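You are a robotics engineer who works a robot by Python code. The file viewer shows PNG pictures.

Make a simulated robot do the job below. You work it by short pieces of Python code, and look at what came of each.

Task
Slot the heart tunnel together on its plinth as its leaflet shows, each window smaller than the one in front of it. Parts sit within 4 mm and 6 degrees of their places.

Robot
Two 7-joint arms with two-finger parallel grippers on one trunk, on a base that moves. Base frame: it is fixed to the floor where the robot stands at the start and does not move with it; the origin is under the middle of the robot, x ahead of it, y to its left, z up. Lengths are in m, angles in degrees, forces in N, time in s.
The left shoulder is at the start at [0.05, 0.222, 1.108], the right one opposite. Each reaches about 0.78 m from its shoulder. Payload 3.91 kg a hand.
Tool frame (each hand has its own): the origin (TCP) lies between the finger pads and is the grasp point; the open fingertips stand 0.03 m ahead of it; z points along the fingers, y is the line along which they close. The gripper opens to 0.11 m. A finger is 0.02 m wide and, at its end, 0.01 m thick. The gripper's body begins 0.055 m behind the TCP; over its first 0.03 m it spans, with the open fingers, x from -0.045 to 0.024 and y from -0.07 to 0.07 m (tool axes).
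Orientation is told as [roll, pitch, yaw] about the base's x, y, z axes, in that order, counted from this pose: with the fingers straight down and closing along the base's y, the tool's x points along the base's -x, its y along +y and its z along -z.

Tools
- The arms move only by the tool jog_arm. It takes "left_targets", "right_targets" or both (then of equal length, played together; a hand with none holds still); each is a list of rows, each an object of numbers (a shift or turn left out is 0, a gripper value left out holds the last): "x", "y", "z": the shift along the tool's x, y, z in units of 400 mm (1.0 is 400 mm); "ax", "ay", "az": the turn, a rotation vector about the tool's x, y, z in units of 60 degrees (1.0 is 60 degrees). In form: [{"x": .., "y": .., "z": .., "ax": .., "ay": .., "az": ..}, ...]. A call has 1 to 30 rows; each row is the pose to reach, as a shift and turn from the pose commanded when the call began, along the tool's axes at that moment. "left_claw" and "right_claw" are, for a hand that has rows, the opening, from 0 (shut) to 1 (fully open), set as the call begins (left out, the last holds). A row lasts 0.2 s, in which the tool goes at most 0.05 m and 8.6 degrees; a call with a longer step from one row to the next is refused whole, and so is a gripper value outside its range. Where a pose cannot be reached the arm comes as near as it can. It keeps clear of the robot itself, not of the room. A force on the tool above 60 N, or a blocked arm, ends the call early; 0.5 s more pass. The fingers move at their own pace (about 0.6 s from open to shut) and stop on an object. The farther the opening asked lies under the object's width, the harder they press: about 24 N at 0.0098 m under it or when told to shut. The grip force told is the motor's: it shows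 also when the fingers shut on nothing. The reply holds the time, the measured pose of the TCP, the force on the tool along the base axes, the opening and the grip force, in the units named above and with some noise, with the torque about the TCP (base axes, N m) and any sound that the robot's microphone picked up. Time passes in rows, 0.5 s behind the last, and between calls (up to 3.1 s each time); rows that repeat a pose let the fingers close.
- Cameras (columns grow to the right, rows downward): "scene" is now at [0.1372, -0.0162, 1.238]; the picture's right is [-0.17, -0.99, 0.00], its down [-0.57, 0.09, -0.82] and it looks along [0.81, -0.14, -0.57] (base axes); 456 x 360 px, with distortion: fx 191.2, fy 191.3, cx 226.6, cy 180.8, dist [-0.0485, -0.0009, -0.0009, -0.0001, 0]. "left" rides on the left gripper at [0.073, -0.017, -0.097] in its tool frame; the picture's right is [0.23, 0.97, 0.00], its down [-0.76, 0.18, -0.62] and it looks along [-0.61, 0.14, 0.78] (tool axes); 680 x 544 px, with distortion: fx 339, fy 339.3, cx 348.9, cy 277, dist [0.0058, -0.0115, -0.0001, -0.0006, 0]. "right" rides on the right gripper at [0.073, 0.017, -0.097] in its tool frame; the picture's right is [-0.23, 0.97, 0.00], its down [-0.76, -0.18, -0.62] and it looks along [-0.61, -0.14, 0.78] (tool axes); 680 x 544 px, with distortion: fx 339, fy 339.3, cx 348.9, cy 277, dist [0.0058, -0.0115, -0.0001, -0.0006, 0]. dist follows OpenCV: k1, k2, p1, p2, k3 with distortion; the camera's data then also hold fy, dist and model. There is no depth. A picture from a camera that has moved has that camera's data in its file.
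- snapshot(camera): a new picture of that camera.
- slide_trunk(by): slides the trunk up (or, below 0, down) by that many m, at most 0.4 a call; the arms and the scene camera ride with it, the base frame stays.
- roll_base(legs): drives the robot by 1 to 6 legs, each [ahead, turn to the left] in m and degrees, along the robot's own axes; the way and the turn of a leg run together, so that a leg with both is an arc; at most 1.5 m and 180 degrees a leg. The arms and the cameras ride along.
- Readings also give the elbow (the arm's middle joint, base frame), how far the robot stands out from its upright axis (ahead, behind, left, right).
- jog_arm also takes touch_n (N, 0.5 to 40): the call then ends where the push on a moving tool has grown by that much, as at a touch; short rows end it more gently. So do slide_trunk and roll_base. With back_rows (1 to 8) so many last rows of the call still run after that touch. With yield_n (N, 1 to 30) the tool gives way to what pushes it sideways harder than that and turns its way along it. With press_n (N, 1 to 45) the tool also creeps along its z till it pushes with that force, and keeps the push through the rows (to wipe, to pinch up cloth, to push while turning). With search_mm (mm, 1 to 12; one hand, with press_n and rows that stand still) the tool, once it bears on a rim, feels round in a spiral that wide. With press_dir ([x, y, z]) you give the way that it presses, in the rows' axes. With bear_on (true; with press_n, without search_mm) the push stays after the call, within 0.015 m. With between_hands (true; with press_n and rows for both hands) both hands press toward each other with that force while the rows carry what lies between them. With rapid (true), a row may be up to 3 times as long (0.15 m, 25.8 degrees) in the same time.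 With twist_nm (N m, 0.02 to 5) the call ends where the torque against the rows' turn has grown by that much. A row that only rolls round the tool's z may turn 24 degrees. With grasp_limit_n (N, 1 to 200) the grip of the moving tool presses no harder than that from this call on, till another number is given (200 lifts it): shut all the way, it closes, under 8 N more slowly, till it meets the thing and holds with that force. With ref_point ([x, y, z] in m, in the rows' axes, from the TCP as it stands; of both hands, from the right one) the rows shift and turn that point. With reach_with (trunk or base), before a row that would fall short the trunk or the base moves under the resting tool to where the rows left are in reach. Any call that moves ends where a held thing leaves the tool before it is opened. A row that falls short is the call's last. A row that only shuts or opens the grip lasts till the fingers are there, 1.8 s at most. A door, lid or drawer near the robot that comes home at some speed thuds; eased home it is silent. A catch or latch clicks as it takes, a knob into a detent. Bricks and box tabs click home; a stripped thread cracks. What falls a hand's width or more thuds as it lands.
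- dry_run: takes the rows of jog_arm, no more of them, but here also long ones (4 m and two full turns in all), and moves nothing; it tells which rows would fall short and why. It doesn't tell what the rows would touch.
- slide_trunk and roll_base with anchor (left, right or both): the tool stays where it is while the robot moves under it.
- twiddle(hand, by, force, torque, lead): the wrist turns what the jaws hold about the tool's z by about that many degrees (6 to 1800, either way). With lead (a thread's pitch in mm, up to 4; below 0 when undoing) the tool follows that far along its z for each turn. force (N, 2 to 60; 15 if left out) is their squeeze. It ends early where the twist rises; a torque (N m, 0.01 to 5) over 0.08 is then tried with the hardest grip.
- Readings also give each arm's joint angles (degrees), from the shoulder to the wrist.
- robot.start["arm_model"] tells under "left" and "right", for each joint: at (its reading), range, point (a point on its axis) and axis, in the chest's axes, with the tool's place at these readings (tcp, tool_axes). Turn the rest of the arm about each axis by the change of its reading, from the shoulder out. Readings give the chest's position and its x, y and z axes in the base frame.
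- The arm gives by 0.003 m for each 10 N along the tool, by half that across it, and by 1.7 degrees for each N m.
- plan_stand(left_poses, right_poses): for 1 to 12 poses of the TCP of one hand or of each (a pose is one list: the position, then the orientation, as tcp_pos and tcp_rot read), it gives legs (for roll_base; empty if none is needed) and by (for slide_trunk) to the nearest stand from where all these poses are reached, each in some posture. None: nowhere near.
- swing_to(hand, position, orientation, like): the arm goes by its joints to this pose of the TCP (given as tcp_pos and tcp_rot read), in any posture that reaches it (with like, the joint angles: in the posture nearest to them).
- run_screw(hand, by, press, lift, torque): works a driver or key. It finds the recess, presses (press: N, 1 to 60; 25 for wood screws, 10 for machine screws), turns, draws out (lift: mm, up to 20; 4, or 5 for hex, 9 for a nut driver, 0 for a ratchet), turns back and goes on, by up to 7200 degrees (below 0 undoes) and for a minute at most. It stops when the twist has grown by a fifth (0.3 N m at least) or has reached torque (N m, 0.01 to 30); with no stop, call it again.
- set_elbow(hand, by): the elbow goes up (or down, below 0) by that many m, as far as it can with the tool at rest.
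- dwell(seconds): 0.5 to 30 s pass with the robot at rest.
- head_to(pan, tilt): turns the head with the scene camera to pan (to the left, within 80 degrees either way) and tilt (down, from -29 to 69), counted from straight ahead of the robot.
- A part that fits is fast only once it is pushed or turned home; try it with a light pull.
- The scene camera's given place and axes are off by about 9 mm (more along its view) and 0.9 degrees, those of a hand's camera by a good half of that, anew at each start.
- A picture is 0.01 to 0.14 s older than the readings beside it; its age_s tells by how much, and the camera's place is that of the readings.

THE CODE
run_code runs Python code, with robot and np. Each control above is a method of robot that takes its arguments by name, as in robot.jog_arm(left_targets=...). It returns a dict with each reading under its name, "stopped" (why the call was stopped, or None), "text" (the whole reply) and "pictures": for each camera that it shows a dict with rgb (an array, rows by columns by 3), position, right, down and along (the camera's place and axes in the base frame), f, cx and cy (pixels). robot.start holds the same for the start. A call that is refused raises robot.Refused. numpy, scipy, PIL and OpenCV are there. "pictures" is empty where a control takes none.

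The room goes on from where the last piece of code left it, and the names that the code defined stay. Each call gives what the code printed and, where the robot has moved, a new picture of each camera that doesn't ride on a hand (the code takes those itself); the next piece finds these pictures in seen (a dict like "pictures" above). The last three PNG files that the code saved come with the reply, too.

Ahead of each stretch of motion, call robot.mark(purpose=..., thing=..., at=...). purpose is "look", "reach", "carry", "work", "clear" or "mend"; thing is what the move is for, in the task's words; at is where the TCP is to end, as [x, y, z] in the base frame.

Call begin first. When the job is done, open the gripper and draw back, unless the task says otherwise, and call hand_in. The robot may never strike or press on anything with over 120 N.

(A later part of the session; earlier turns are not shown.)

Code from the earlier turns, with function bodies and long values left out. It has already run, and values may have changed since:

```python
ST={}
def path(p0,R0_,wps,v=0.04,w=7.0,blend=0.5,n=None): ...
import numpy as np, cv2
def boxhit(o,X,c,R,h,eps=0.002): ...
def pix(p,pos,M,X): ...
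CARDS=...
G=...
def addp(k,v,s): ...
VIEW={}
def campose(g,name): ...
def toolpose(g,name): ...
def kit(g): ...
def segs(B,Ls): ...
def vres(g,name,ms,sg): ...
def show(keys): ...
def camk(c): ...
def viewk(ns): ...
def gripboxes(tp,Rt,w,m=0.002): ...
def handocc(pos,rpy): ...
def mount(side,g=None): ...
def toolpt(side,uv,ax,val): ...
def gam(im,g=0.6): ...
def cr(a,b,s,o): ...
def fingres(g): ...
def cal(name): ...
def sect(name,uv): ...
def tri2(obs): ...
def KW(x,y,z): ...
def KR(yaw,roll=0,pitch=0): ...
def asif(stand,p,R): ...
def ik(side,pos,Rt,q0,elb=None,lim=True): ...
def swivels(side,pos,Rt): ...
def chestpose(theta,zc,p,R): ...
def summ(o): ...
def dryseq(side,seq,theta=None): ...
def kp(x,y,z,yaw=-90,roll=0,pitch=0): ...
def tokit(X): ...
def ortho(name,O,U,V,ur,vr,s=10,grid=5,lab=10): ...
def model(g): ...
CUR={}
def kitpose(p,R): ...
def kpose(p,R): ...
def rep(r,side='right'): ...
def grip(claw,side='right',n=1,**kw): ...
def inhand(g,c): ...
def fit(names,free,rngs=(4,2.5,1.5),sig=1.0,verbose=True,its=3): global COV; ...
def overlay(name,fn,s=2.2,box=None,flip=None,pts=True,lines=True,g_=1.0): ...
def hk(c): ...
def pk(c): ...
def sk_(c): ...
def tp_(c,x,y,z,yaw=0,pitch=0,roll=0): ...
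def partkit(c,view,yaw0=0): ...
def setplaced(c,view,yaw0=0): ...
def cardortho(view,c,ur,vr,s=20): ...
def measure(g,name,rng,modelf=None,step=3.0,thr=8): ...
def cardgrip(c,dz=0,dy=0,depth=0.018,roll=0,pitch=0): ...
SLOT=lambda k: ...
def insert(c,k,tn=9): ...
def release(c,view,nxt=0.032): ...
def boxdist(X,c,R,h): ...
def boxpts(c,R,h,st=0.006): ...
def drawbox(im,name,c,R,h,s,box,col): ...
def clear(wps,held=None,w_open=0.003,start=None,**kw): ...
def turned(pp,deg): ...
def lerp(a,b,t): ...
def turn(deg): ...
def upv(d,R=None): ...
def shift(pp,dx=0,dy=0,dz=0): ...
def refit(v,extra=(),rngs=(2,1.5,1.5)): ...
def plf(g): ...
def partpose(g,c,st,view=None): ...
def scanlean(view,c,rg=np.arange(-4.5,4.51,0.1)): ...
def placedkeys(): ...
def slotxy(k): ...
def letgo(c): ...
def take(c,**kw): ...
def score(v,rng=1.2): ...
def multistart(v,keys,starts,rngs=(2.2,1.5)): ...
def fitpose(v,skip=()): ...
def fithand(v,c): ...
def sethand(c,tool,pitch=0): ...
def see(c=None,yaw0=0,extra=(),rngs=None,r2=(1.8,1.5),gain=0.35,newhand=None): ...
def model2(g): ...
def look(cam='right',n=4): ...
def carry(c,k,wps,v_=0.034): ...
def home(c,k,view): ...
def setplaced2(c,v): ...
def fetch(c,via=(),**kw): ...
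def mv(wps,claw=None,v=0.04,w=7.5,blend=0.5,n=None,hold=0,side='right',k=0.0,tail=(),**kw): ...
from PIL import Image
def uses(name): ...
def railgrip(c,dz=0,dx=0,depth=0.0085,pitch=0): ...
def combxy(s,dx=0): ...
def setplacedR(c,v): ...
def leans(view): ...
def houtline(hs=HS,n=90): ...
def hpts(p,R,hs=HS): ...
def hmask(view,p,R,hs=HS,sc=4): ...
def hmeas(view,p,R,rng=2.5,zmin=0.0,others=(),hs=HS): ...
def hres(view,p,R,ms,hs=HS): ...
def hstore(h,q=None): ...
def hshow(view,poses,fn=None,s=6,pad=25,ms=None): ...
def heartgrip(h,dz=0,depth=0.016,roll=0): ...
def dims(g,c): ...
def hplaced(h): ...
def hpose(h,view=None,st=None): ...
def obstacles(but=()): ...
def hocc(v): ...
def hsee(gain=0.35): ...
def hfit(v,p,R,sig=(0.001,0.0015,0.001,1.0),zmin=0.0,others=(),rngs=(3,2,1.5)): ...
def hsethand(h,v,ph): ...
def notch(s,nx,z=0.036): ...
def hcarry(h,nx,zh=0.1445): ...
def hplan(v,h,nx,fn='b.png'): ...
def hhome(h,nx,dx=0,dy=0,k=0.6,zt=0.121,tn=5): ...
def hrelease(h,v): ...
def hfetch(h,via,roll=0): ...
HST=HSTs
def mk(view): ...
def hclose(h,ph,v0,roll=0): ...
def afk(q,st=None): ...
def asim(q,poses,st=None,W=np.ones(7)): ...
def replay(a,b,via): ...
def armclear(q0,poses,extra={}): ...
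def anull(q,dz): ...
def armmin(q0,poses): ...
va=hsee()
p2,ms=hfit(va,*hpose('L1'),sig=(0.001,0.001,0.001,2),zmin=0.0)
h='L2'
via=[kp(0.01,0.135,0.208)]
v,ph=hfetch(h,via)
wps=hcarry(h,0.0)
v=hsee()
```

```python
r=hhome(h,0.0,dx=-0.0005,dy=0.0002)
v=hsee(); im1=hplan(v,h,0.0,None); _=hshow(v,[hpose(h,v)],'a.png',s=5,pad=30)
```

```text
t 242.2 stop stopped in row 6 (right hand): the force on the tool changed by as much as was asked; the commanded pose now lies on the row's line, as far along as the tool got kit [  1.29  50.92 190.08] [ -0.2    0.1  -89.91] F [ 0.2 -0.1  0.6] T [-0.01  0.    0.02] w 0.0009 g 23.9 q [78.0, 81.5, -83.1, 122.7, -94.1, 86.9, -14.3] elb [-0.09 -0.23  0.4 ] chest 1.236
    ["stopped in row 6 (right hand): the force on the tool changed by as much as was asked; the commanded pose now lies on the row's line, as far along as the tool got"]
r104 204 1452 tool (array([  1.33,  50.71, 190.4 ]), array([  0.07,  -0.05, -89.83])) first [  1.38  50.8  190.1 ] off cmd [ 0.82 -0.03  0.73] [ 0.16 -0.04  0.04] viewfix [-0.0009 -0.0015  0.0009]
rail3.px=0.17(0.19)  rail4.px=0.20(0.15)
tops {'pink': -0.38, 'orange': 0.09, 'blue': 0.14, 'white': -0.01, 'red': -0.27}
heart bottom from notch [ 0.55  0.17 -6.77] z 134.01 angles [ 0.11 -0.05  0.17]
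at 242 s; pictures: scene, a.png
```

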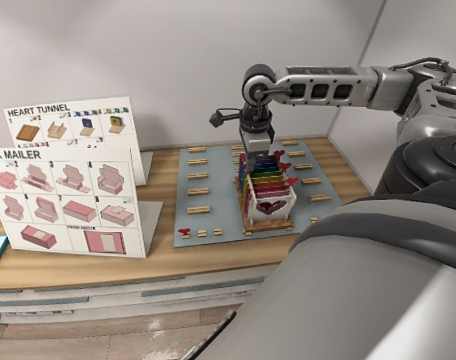

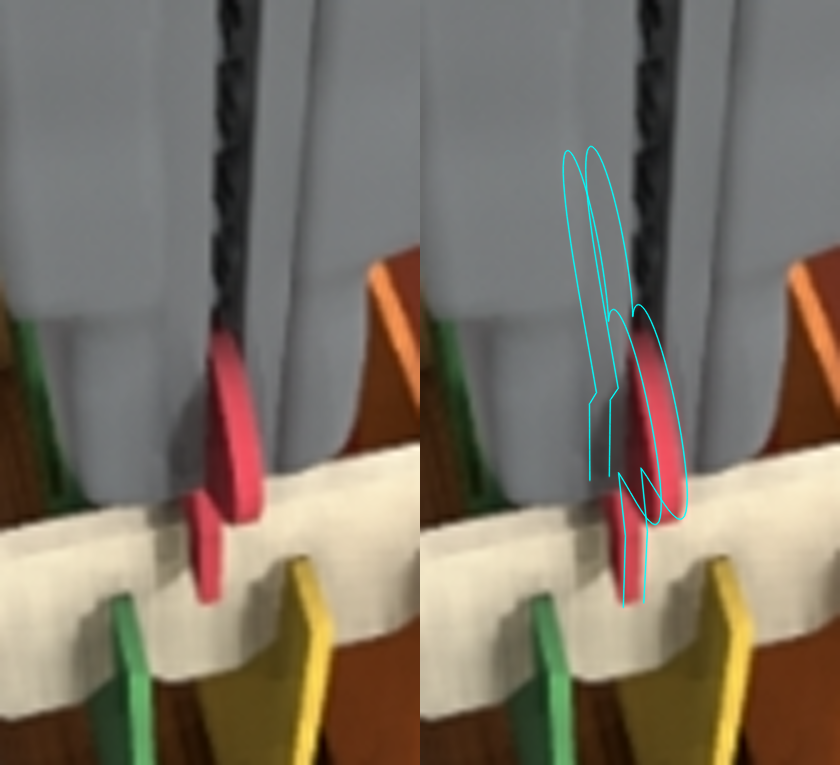

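```python
def stemoff(v,h,nx):
    """stem's near lower corner against the middle between the two neighbouring panels' top edges, all in one picture"""
    s=1 if h[0]=='L' else -1; N=notch(s,nx); ko,Rk=kit(G); us=np.arange(-14,14,0.05)+0.025
    im=ortho(v,KW(N[0],N[1],0.1302),Rk[:,0],Rk[:,1],(-14,14),(5,9),s=20,grid=0).astype(float).mean(0); g_=np.linalg.norm(np.gradient(im,axis=0),axis=1); pc=[]
    for x0 in(-9,9):
        m=(us>x0-2.5)&(us<x0+0.2); pc.append(us[m][np.argmax(g_[m])]+1.0-x0)
    p,R=hpose(h,v); q=tokit(p+R@np.array([0,.007,0.002]))
    im=ortho(v,KW(N[0],q[1],q[2]),Rk[:,0],Rk[:,1],(-14,14),(-0.3,0.3),s=20,grid=0).astype(float).mean(0); g_=np.gradient(im[:,1]); x0=(q[0]-N[0])*1000
    m=np.abs(us-x0)<2.5; a=us[m][np.argmin(g_[m])]; b=us[m][np.argmax(g_[m])]
    print('panels',np.round(pc,2),'stem edges',round(a,2),round(b,2),'model',round(x0,2),'-> stem from notch',round(a+1-np.mean(pc),2)); return np.mean(pc),a+1-x0
for n,hh,nx in(('r88','R2',0),('r92','R3',-.054),('r93','R3',-.054),('r98','L1',.054),('r99','L1',.054),('r103','L2',0),('r104','L2',0)):
    s_=HST[hh]; HST[hh]='held'; print(n,end=' '); stemoff(n,hh,nx); HST[hh]=s_
_=hplan(v,h,0.0,'a.png')
```

```text
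r88 panels [-0.27 -0.07] stem edges -2.32 0.88 model -0.4 -> stem from notch -1.15
r92 panels [-0.07 -0.07] stem edges -0.17 2.23 model 0.57 -> stem from notch 0.9
r93 panels [-0.17  0.08] stem edges -0.62 0.73 model -0.52 -> stem from notch 0.43
r98 panels [-0.37 -0.32] stem edges -0.87 1.13 model 0.1 -> stem from notch 0.48
r99 panels [-0.37 -0.22] stem edges -1.12 0.98 model -0.18 -> stem from notch 0.18
r103 panels [ 1.18 -0.42] stem edges -1.42 0.98 model -0.61 -> stem from notch -0.8
r104 panels [ 1.18 -0.47] stem edges -0.32 2.13 model 0.53 -> stem from notch 0.33
heart bottom from notch [ 0.55  0.17 -6.77] z 134.01 angles [ 0.11 -0.05  0.17]
at 242 s; pictures: a.png
```

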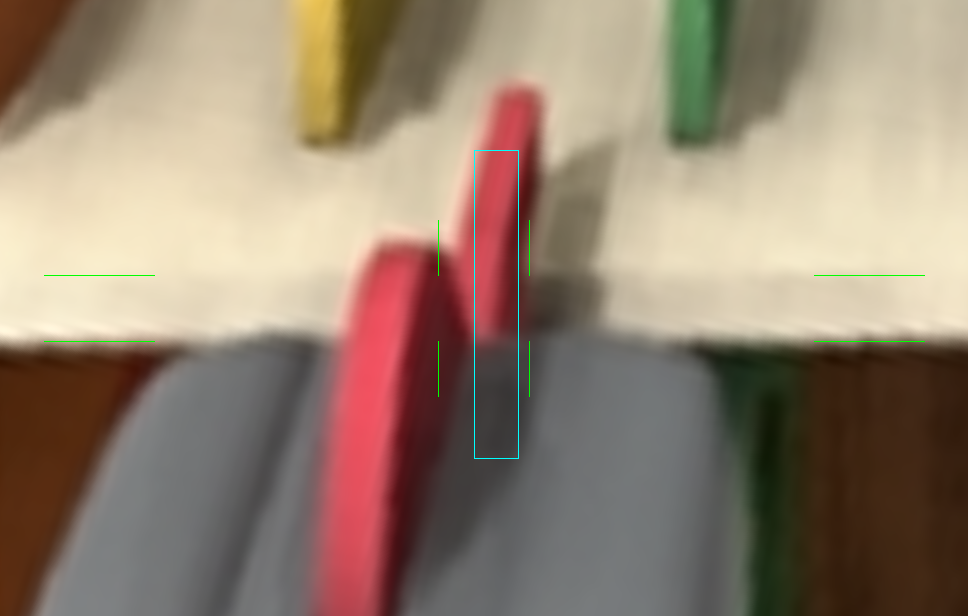

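```python
N=notch(1,0.0); x,y=N[0]-0.00058,N[1]+0.0001
robot.mark(purpose="mend",thing="heart peg",at=tp_(h,x,y,0.126,0.15)[0].tolist())
p0=tp_(h,x,y,0.1348,0.15)
r=mv([p0],n=1,k=0.6,tail=[tp_(h,x,y,z,0.15) for z in(.1325,.129,.1255,.122,.121)],touch_n=5)
v=hsee(); im1=hplan(v,h,0.0,None); _=hshow(v,[hpose(h,v)],'a.png',s=5,pad=30)
```

```text
t 243.8 stop stopped in row 6 (right hand): the force on the tool changed by as much as was asked; the commanded pose now lies on the row's line, as far along as the tool got kit [  1.75  52.3  181.48] [ -0.2    0.1  -89.91] F [ 0.2 -0.3  1.2] T [0.   0.02 0.  ] w 0.0009 g 24.2 q [76.8, 81.6, -83.6, 122.7, -95.1, 85.6, -14.3] elb [-0.09 -0.22  0.4 ] chest 1.2361
    ["stopped in row 6 (right hand): the force on the tool changed by as much as was asked; the commanded pose now lies on the row's line, as far along as the tool got"]
r105 260 1544 tool (array([  0.36,  50.05, 182.04]), array([  0.04,  -0.13, -89.78])) first [  1.15  50.22 182.13] off cmd [ 0.42 -0.69  0.78] [ 0.14 -0.15  0.08] viewfix [-0.0025 -0.0011 -0.0003]
rail3.px=0.53(0.18)  rail4.px=0.57(0.15)
tops {'pink': 0.24, 'orange': 0.56, 'blue': 0.54, 'white': 0.64, 'red': 0.2, 'teal': 0.39}
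heart bottom from notch [ -0.72  -0.51 -15.14] z 125.65 angles [ 0.07 -0.13  0.22]
at 244 s; pictures: scene, a.png
```

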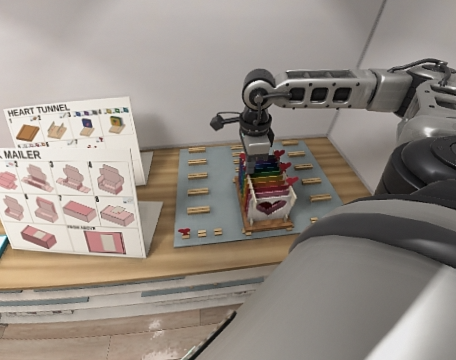

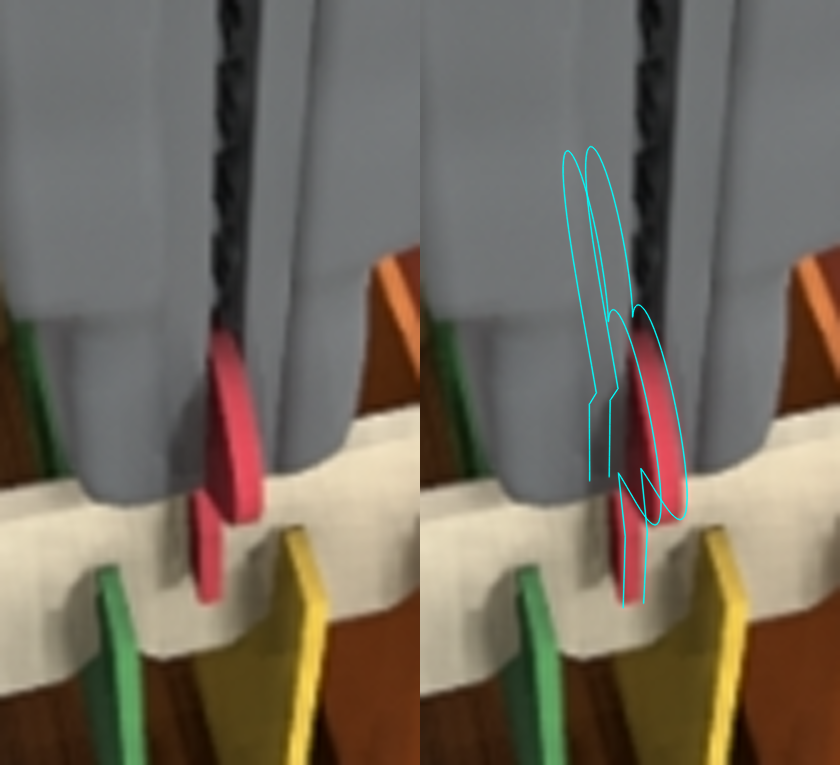

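```python
hrelease('L2',v)
va=hsee()
h='L3'; via=[kp(-0.035,0.135,0.205,roll=9)]
assert armmin(ST['right_joint angles'],path(*CUR['right'],via+[heartgrip(h,0.04,roll=17),heartgrip(h,roll=17)],0.034,8,0.6,None))>0.035
v,ph=hfetch(h,via,roll=17); overlay(v,'a.png')
```

```text
t 244.3 stop None kit [  2.71  51.36 182.68] [ -0.2    0.1  -89.91] F [-0.  -0.5 -0.7] T [ 0.02 -0.01 -0.04] w 0.0081 g 0.0 q [76.9, 81.4, -83.5, 122.6, -95.1, 85.7, -14.2] elb [-0.09 -0.22  0.39] chest 1.2361
t 245.2 stop None kit [  0.77  50.55 214.08] [ -0.2    0.1  -89.91] F [0.4 1.4 0.5] T [-0.03  0.    0.01] w 0.0081 g 0.0 q [79.9, 82.0, -80.2, 123.3, -91.2, 90.7, -14.3] elb [-0.08 -0.22  0.4 ] chest 1.2361
r106 407 1363 tool (array([  0.43,  49.92, 214.01]), array([ -0.01,  -0.  , -89.8 ])) first [  0.72  50.01 214.03] off cmd [ 0.35 -0.57  0.48] [0.04 0.03 0.04] viewfix [-0.0007 -0.0007  0.    ]
rail3.px=0.29(0.20)  rail4.px=0.23(0.16)
tops {'pink': -0.27, 'orange': 0.18, 'blue': 0.29, 'yellow': -0.03, 'white': -0.02, 'red': -0.29, 'teal': 0.23}
arm room 0.053 end q [  60.   50.  -91.  118. -124.   62.   18.]
11 rows; near: {'fing-L3': (8.2, 9), 'fing-L2': (10.1, 1)}
t 247.8 stop None kit [-96.39 235.87  57.78] [ 16.8    0.03 -89.92] F [-0.1 -0.2  0.1] T [-0.   -0.03 -0.02] w 0.0198 g 0.0 q [60.2, 50.1, -90.8, 118.4, -123.5, 62.8, 17.5] elb [-0.04 -0.09  0.3 ] chest 1.2349
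r107 137 169 tool (array([-95.75, 235.02,  57.88]), array([ 16.82,  -0.06, -89.9 ])) first [-95.75 235.02  57.88] off cmd [-0.85  0.06  0.39] [-0.18 -0.08  0.08] viewfix [-0.0015 -0.0008  0.0008]
heart fit 55 pts 0.08 shift [-0.09 -0.08 -0.11  0.01] sd [0.07 0.15 0.43 0.29]
at 248 s; pictures: scene, b.png, a.png
```

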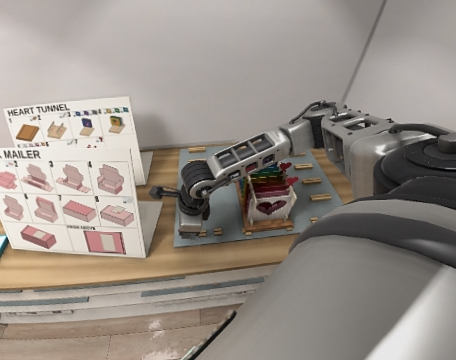

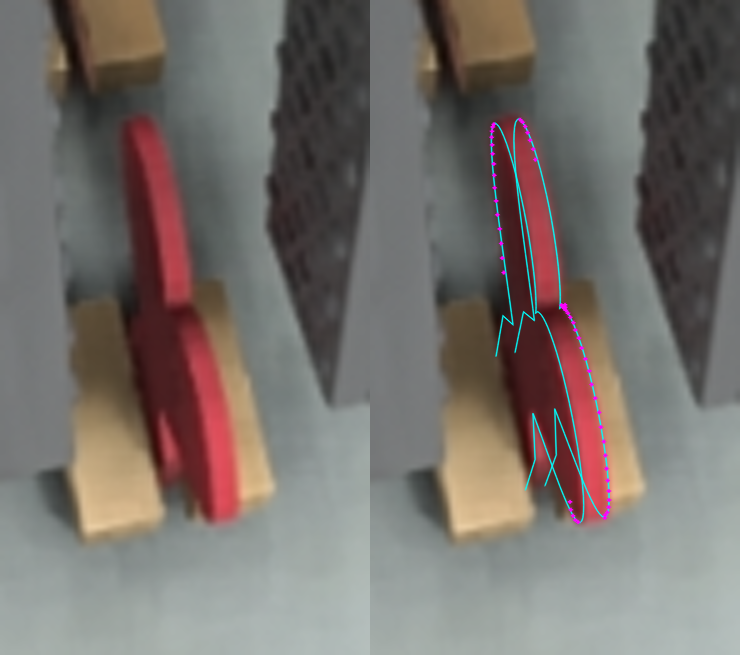

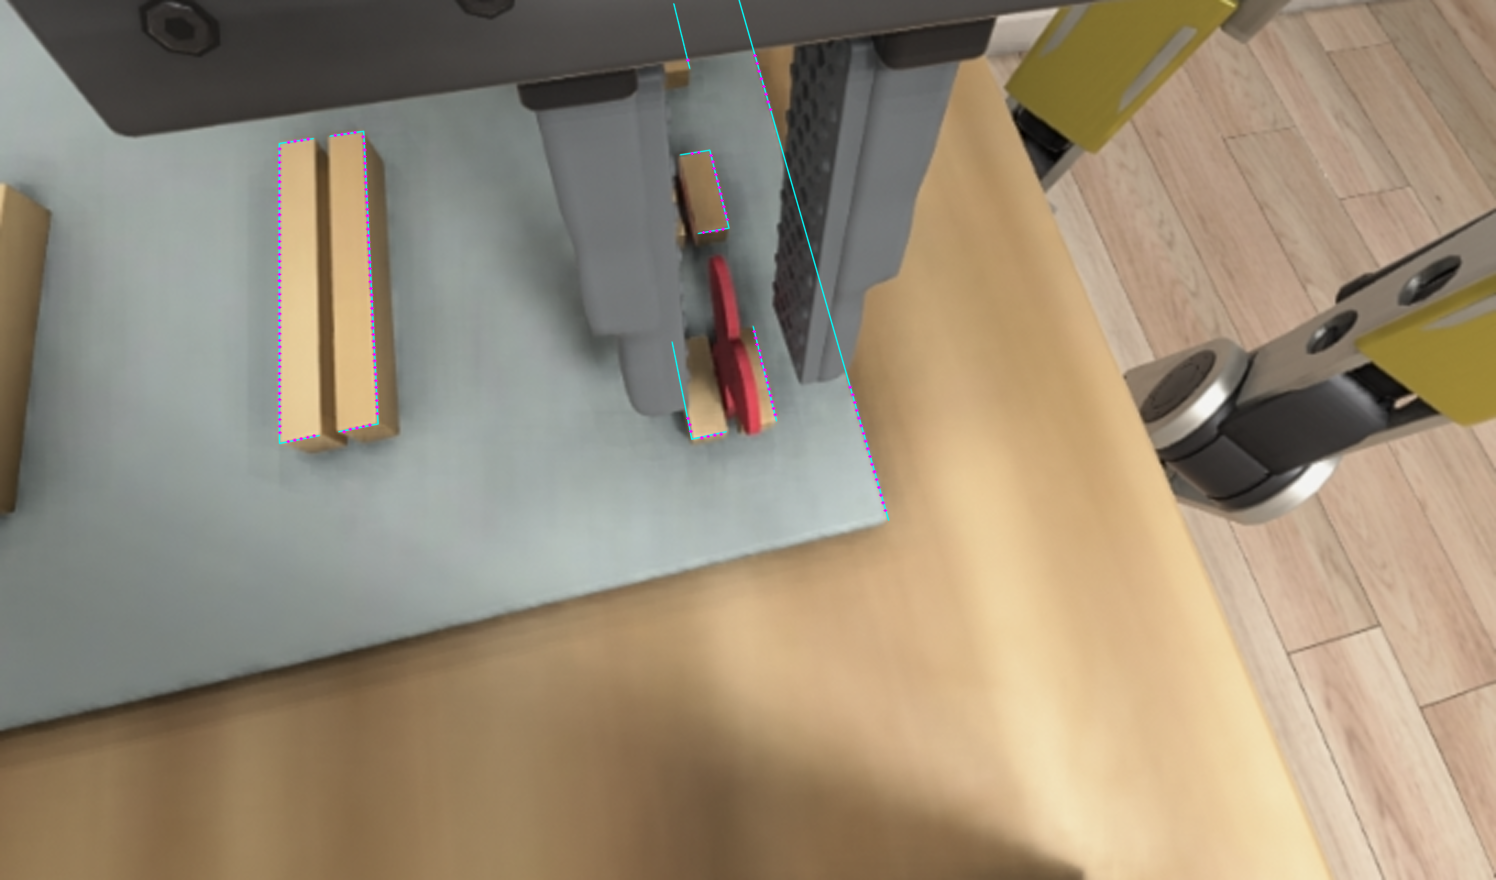

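```python
v=hclose(h,ph,v); addp(h+'.hy',-0.0006,0.0003)
wps=hcarry(h,-0.054); assert armmin(ST['right_joint angles'],path(*CUR['right'],wps,0.03,8,0.45,None))>0.035
r=mv(wps,v=0.03,blend=0.45,hold=1)
v=hsee(); _=hshow(v,[hpose(h,v)],'a.png',s=6,pad=30); im0=hplan(v,h,-0.054,'c.png')
```

```text
L3 in hand [-8.51  0.39 58.01] [-16.81   0.07  -0.09]
t 248.3 stop None kit [-95.73 234.83  56.88] [ 16.8    0.03 -89.92] F [ 1.2 -0.8  0.3] T [-0.05 -0.04 -0.03] w 0.0007 g 24.4 q [60.1, 50.2, -90.8, 118.4, -123.6, 62.8, 17.5] elb [-0.04 -0.09  0.3 ] chest 1.2348
r108 118 141 tool (array([-95.15, 234.07,  57.9 ]), array([ 16.79,   0.04, -89.89])) first [-95.15 234.07  57.9 ] off cmd [ 0.04 -0.92  0.28] [-0.15  0.03  0.09] viewfix [-0.0003 -0.0009 -0.0004]
heart fit 23 pts 0.2 shift [-0.12 -0.09 -0.01 -0.  ] sd [0.08 0.15 0.39 0.2 ]
L3 in hand [-7.66 -0.41 58.29] [-16.81   0.    -0.  ]
11 rows; near: {'part-rail4': (3.5, 10), 'part-red': (16.1, 10), 'part-pink': (16.4, 10)}
arm room 0.061 end q [ 73. 100. -81. 137. -88.  67. -20.]
t 250.9 stop None kit [-54.13  40.94 203.48] [ 16.8    0.15 -89.82] F [ 0.7  0.6 -0.4] T [0.   0.02 0.01] w 0.0006 g 24.0 q [71.9, 100.0, -79.4, 137.1, -87.6, 67.0, -19.4] elb [-0.16 -0.28  0.42] chest 1.2348
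r109 125 1359 tool (array([-54.69,  40.93, 202.67]), array([ 16.8 ,   0.05, -89.93])) first [-54.45  40.57 202.75] off cmd [-1.35 -0.76  0.16] [-0.01  0.03 -0.07] viewfix [-0.0019 -0.0007  0.0006]
rail3.px=0.35(0.22)  rail4.px=0.50(0.35)
tops {'green': 0.1, 'purple': 0.58, 'orange': 0.03, 'blue': 0.35, 'yellow': 0.13, 'white': 0.23, 'teal': 0.18}
heart bottom from notch [-1.87 -0.77  3.65] z 144.66 angles [-0.01  0.03  0.08]
at 251 s; pictures: scene, b.png, a.png, c.png
```

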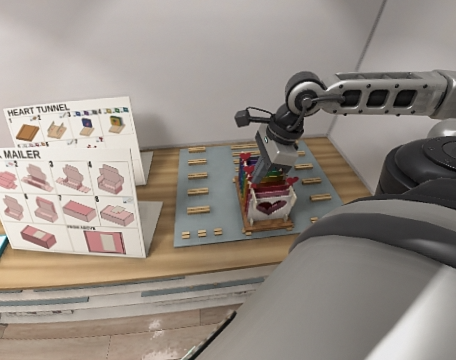

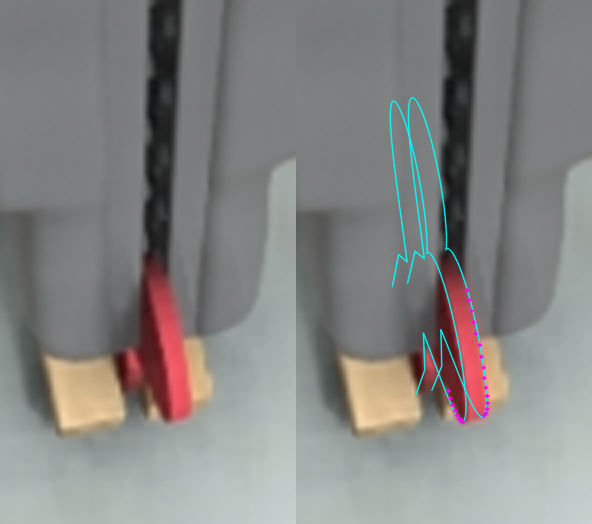

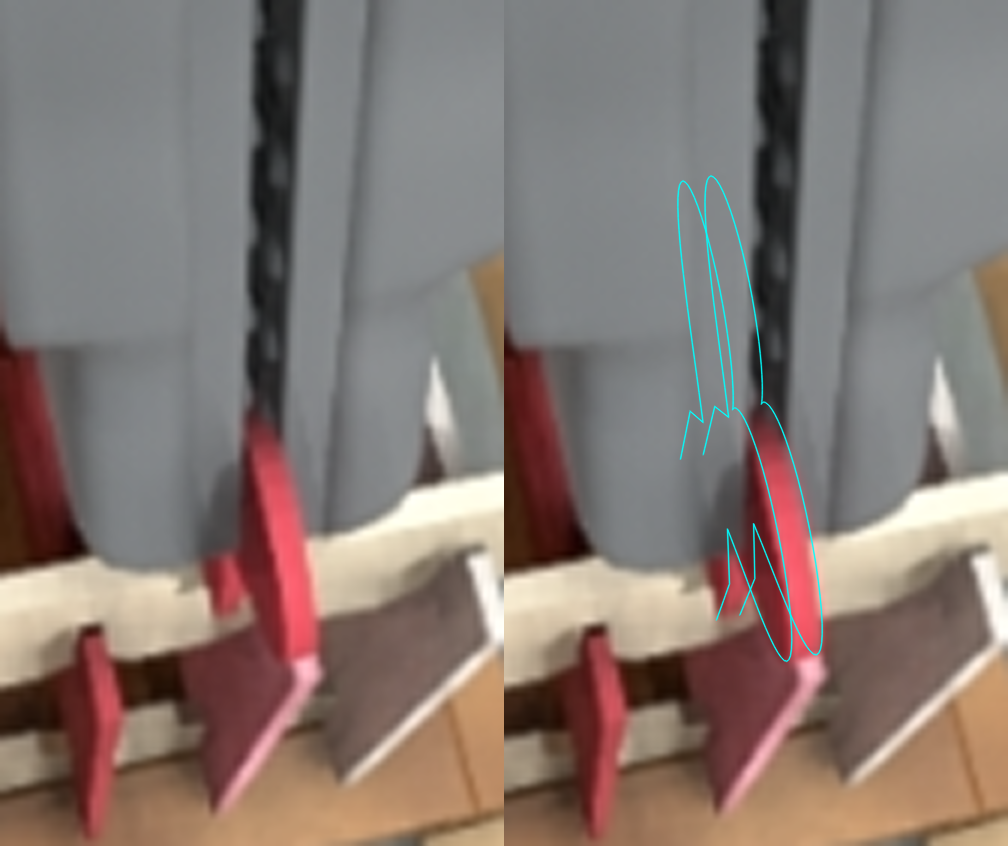

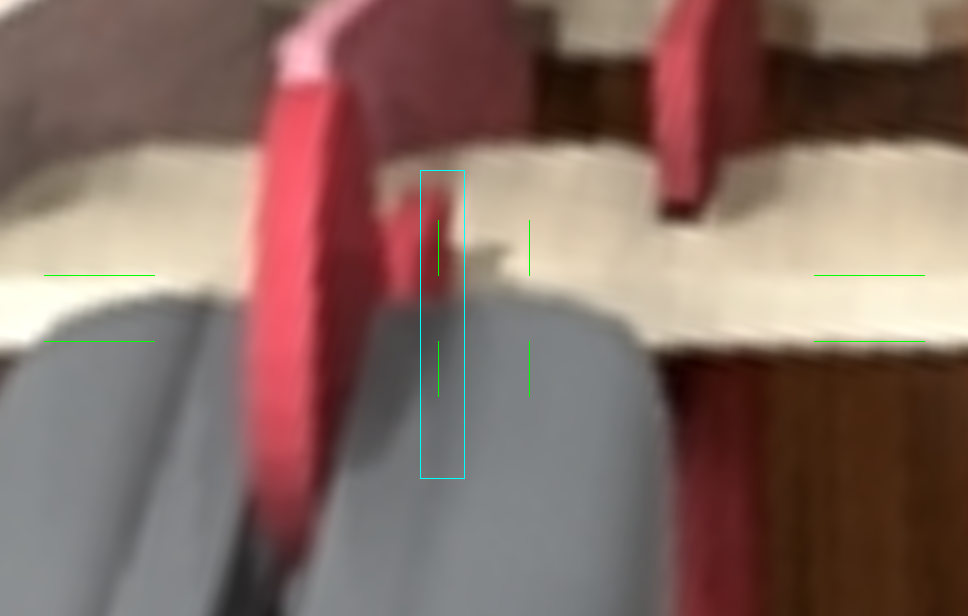

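```python
r=hhome(h,-0.054,dx=-0.0004,dy=0.0001)
v=hsee(); im1=hplan(v,h,-0.054,'c.png'); _=hshow(v,[hpose(h,v)],'a.png',s=5,pad=30)
```

```text
t 252.6 stop stopped in row 6 (right hand): the force on the tool changed by as much as was asked; the commanded pose now lies on the row's line, as far along as the tool got kit [-53.16  42.39 189.78] [ 16.8    0.05 -89.82] F [-0.5  0.2  0.9] T [-0.02 -0.01  0.01] w 0.0006 g 24.6 q [70.2, 98.9, -80.7, 136.4, -90.0, 64.9, -19.0] elb [-0.15 -0.28  0.42] chest 1.2347
    ["stopped in row 6 (right hand): the force on the tool changed by as much as was asked; the commanded pose now lies on the row's line, as far along as the tool got"]
r110 138 1324 tool (array([-53.34,  42.85, 189.24]), array([ 16.72,  -0.01, -89.89])) first [-53.03  42.86 189.89] off cmd [-0.64  0.76 -0.47] [-0.1  -0.03 -0.07] viewfix [-0.0014 -0.0016 -0.0003]
rail3.px=0.52(0.22)  rail4.px=0.58(0.36)
tops {'green': 0.21, 'purple': 0.7, 'orange': 0.18, 'blue': 0.41, 'yellow': 0.22, 'white': 0.51, 'teal': 0.2}
heart bottom from notch [-0.53  1.07 -9.79] z 131.21 angles [-0.09 -0.04  0.11]
at 253 s; pictures: scene, c.png, a.png
```

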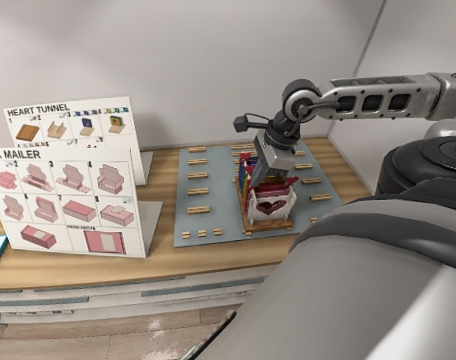

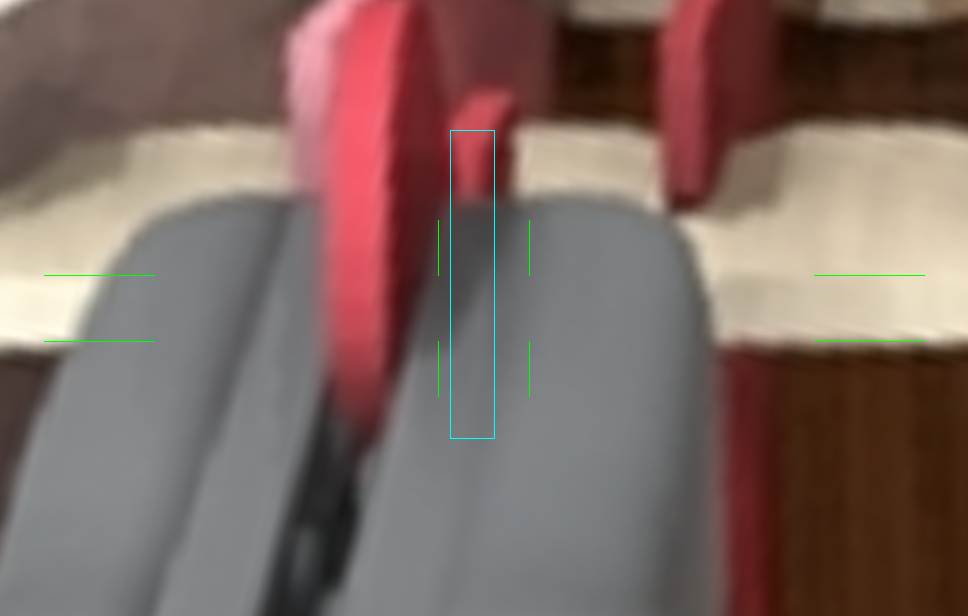

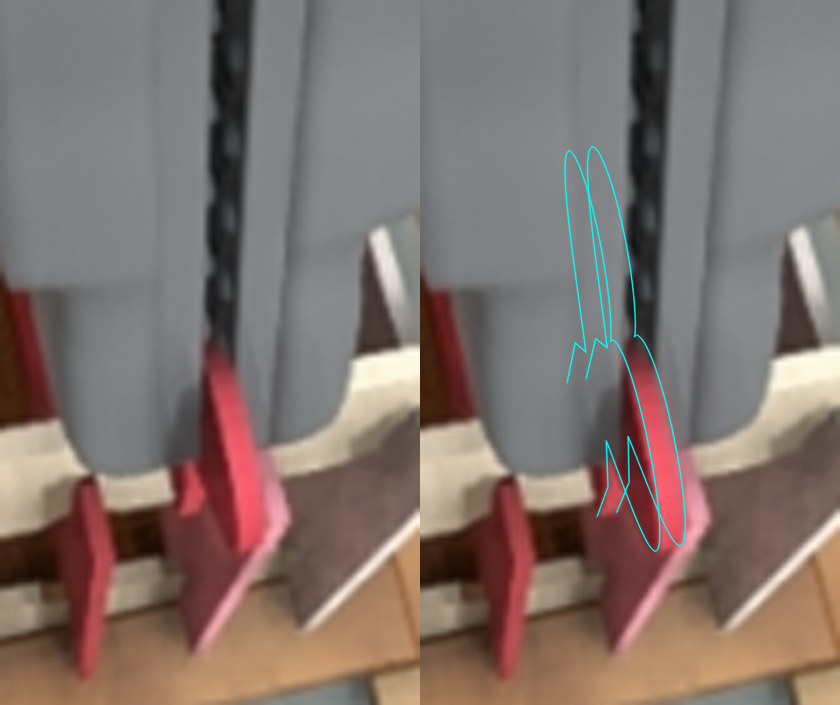

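```python
N=notch(1,-0.054); x,y=N[0]-0.0005,N[1]-0.0001
robot.mark(purpose="mend",thing="heart peg",at=tp_(h,x,y,0.126,0.15)[0].tolist())
r=mv([tp_(h,x,y,0.1318,0.15)],n=1,k=0.6,tail=[tp_(h,x,y,z,0.15) for z in(.129,.1255,.122,.121)],touch_n=6)
v=hsee(); im1=hplan(v,h,-0.054,None); _=hshow(v,[hpose(h,v)],'a.png',s=5,pad=30)
```

```text
t 254.2 stop stopped in row 5 (right hand): the force on the tool changed by as much as was asked; the commanded pose now lies on the row's line, as far along as the tool got kit [-53.8   41.52 182.78] [ 16.8    0.03 -89.92] F [0.6 0.1 1.3] T [-0.03  0.04 -0.01] w 0.0006 g 23.2 q [69.2, 99.1, -81.4, 136.1, -90.8, 63.6, -19.4] elb [-0.16 -0.27  0.42] chest 1.2347
    ["stopped in row 5 (right hand): the force on the tool changed by as much as was asked; the commanded pose now lies on the row's line, as far along as the tool got"]
r111 216 1272 tool (array([-52.93,  41.14, 183.38]), array([ 16.68,   0.01, -89.92])) first [-52.65  40.61 183.96] off cmd [ 0.09 -0.16  0.39] [-0.16 -0.03 -0.1 ] viewfix [-0.0015  0.0002 -0.0005]
rail3.px=1.14(0.23)  rail4.px=0.80(0.61)
tops {'green': 0.77, 'purple': 1.36, 'orange': 0.68, 'blue': 1.1, 'yellow': 0.77, 'white': 0.95, 'teal': 0.77}
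heart bottom from notch [ -0.36  -0.68 -15.66] z 125.35 angles [-0.13 -0.01  0.08]
at 254 s; pictures: scene, a.png
```

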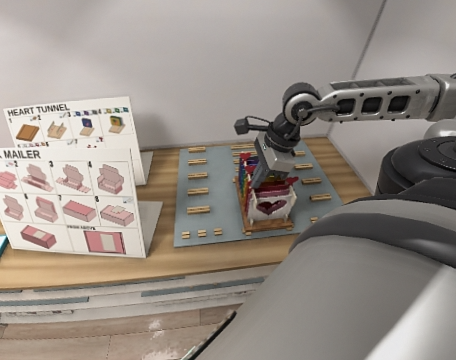

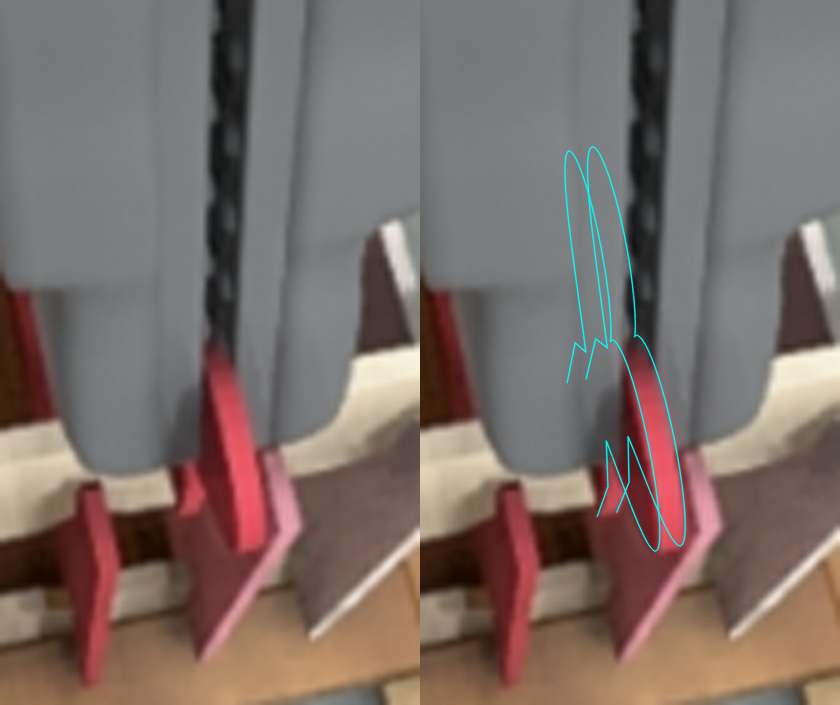

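```python
hrelease('L3',v)
wps=[kp(-0.062,0.06,0.25,-85,roll=10),kp(-0.125,0.15,0.305,-55)]
clear(wps,w_open=0.11,v=0.036,w=8,blend=0.6); armmin(ST['right_joint angles'],path(*CUR['right'],wps,0.036,8,0.6,None))
robot.mark(purpose="clear",thing="heart tunnel",at=wps[-1][0].tolist())
r=mv(wps,claw=1.0,v=0.036,w=8,blend=0.6)
v=hsee(); overlay(v,'a.png',lines=False,pts=False); overlay(v,'b.png')
```

```text
t 254.8 stop None kit [-53.8   41.52 182.68] [ 16.8    0.13 -89.92] F [-0.3  0.   0.4] T [-0.01  0.    0.  ] w 0.0083 g 0.0 q [69.2, 99.1, -81.4, 136.1, -90.8, 63.7, -19.4] elb [-0.16 -0.27  0.42] chest 1.2348
t 255.7 stop None kit [-53.45  42.61 216.08] [ 16.8    0.03 -89.92] F [ 0.4 -0.4 -0.3] T [0.   0.01 0.01] w 0.0083 g 0.0 q [72.3, 99.9, -76.2, 136.9, -85.2, 69.5, -19.2] elb [-0.16 -0.28  0.42] chest 1.2348
7 rows; near: {'fing-L2': (14.3, 0)}
arm room 0.084 end q [ 89.  55. -67. 135. -75. 106.  -9.]
t 257.5 stop None kit [-123.58  151.12  306.28] [ -0.2    0.11 -54.91] F [-0.5 -0.5  0.9] T [-0.01  0.04  0.02] w 0.1101 g 0.1 q [89.7, 55.4, -68.5, 134.7, -74.7, 105.2, -9.1] elb [-0.02 -0.11  0.42] chest 1.2364
r112 637 1159 tool (array([-123.59,  149.84,  305.34]), array([ -0.15,   0.04, -54.96])) first [-123.43  149.77  305.62] off cmd [ 1.41 -0.16  0.34] [-0.15  0.04  0.04] viewfix [-0.0014 -0.001  -0.0003]
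rail3.px=0.32(0.43)  rail4.px=0.51(0.39)
tops {'pink': 0.78, 'yellow': 0.95}
at 257 s; pictures: scene, a.png, b.png
```

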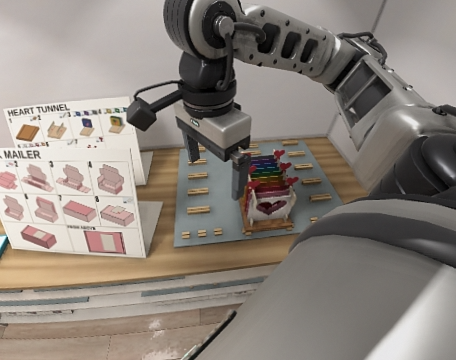

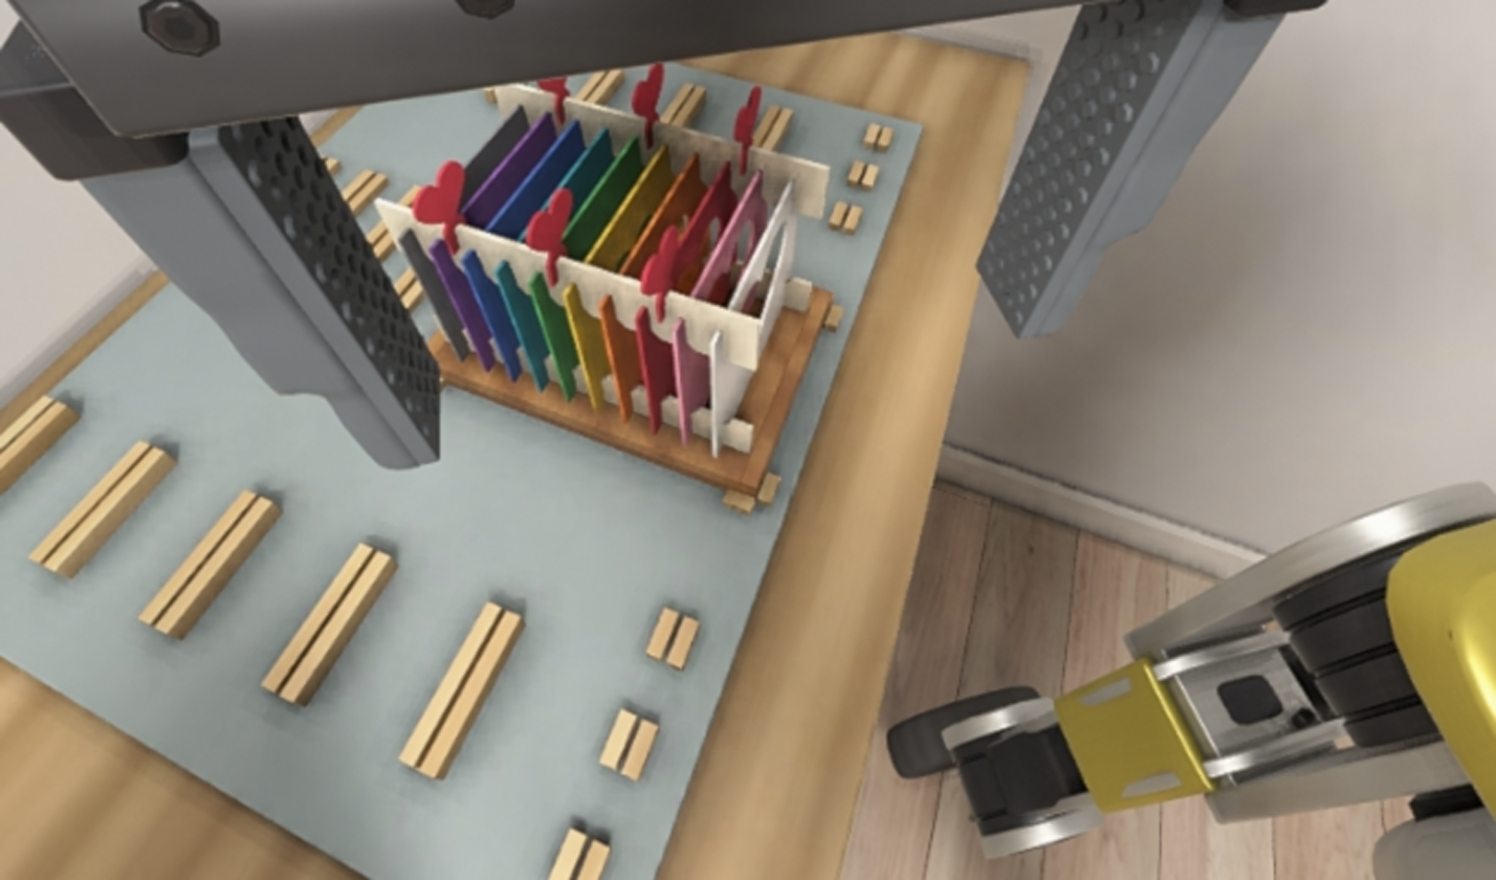

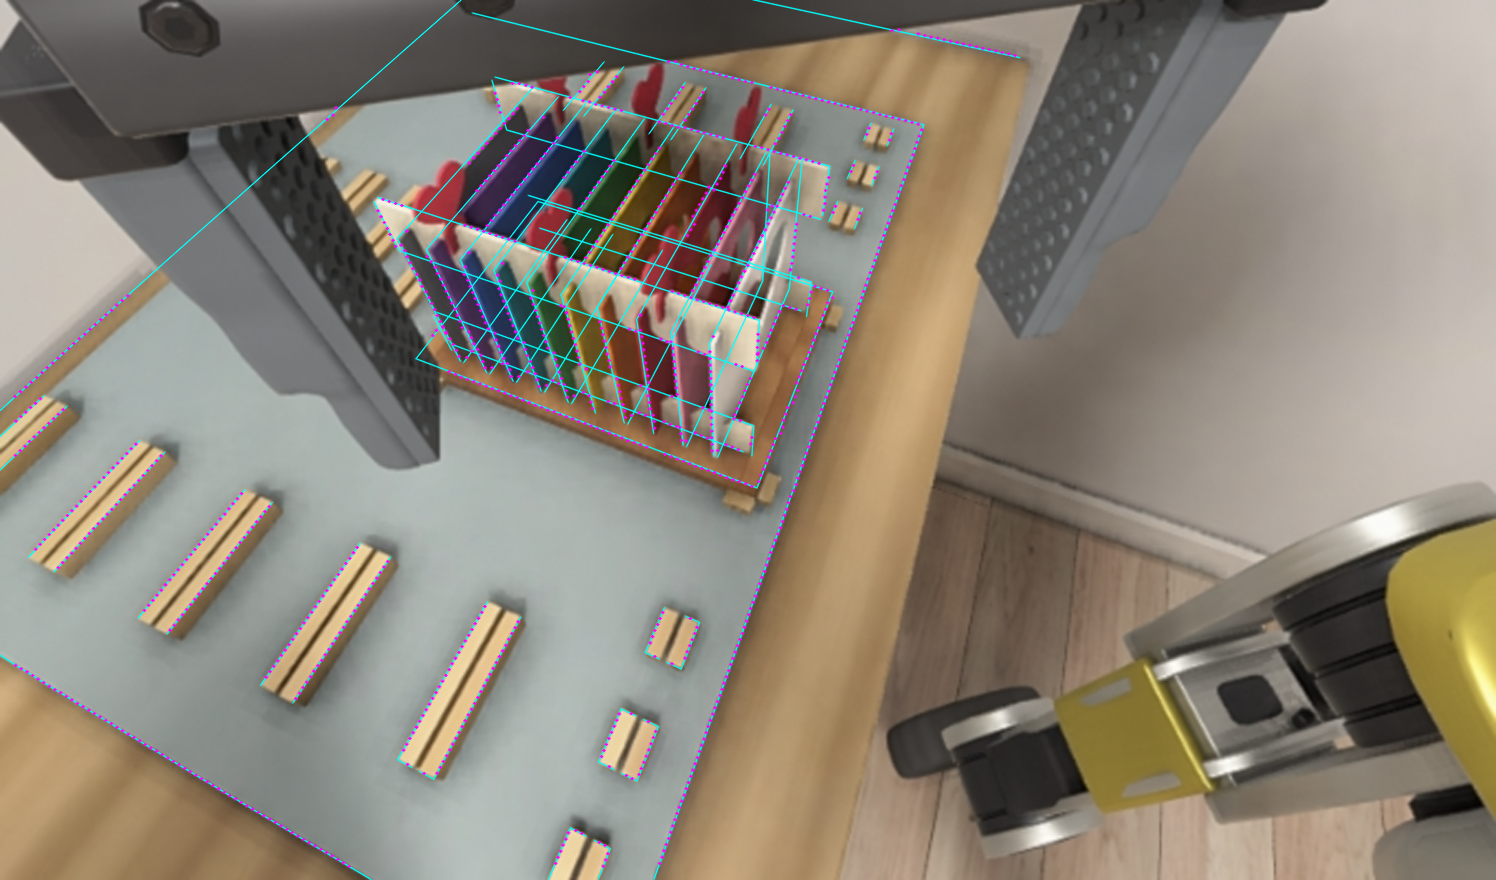

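```python
o,Rp=plf(G); nom={'R1':(.054,-.051),'R2':(0,-.051),'R3':(-.054,-.051),'L1':(.054,.051),'L2':(0,.051),'L3':(-.054,.051)}
poses=[(o+Rp@np.array([x+0.0003,y+0.0003,0.1256]),Rp) for x,y in nom.values()]
_=hshow(v,poses,'a.png',s=4,pad=12)
im=ortho(v,o+Rp@np.array([0,0.062,0]),-Rp[:,0],Rp[:,2],(-115,115),(5,150),s=6,grid=10,lab=20)
for z in(20,130): Y=int((150-z)*6); im[Y,::3]=(255,255,255)
for k in range(1,11): X=int((115-SLOT(k)*1000)*6); im[110:150:2,X]=(255,255,255); im[760:800:2,X]=(255,255,255)
Image.fromarray(im).save('b.png')
order=['white','pink','red','orange','yellow','green','teal','blue','purple','grey']; ims=[]
for c in order:
    best=None
    for n in('r2','r4','r5','r0','l0','r70','r66','r69','r7','r8','r9','r10','r11','r12','r13','r14','r15','r16','r19','r23','r29'):
        if n not in VIEW or (VIEW[n].get('state') or {c:'store'})[c]!='store': continue
        pos,M=campose(G,n); p,R=partpose(G,c,'store'); X=p+np.array([[0,a,b] for a in(-.04,0,.04) for b in(.04,.065,.09)])@R.T; q=pix(VIEW[n]['p'],pos,M,X)
        ok=(q[:,0]>0)&(q[:,0]<680)&(q[:,1]>0)&(q[:,1]<400)&((X-pos)@M[2]>0.05); B,_l=mk(n)(G)
        for b in gripboxes(*toolpose(G,n),VIEW[n]['w'],0.001)+[b for k,b in B.items() if k in CARDS and k!=c]: ok&=~boxhit(pos,X,*b,0)
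        d=p+R@[0,0,.06]-pos; sc=ok.sum()**3*abs(d@R[:,0])/np.linalg.norm(d)**3
        if best is None or sc>best[0]: best=(sc,n)
    p,R=partpose(G,c,'store'); im=ortho(best[1],p,-R[:,1],R[:,2],(-64,64),(0,112),s=2.5,grid=0); ims.append(cv2.putText(im,c,(4,16),0,0.55,(0,0,0),2))
Image.fromarray(np.vstack([np.hstack(ims[:5]),np.hstack(ims[5:])])).save('c.png')
print(ST['right_gripper_width'],ST['left_gripper_width'])
```

```text
0.1101 0.11
at 257 s; pictures: a.png, b.png, c.png
```

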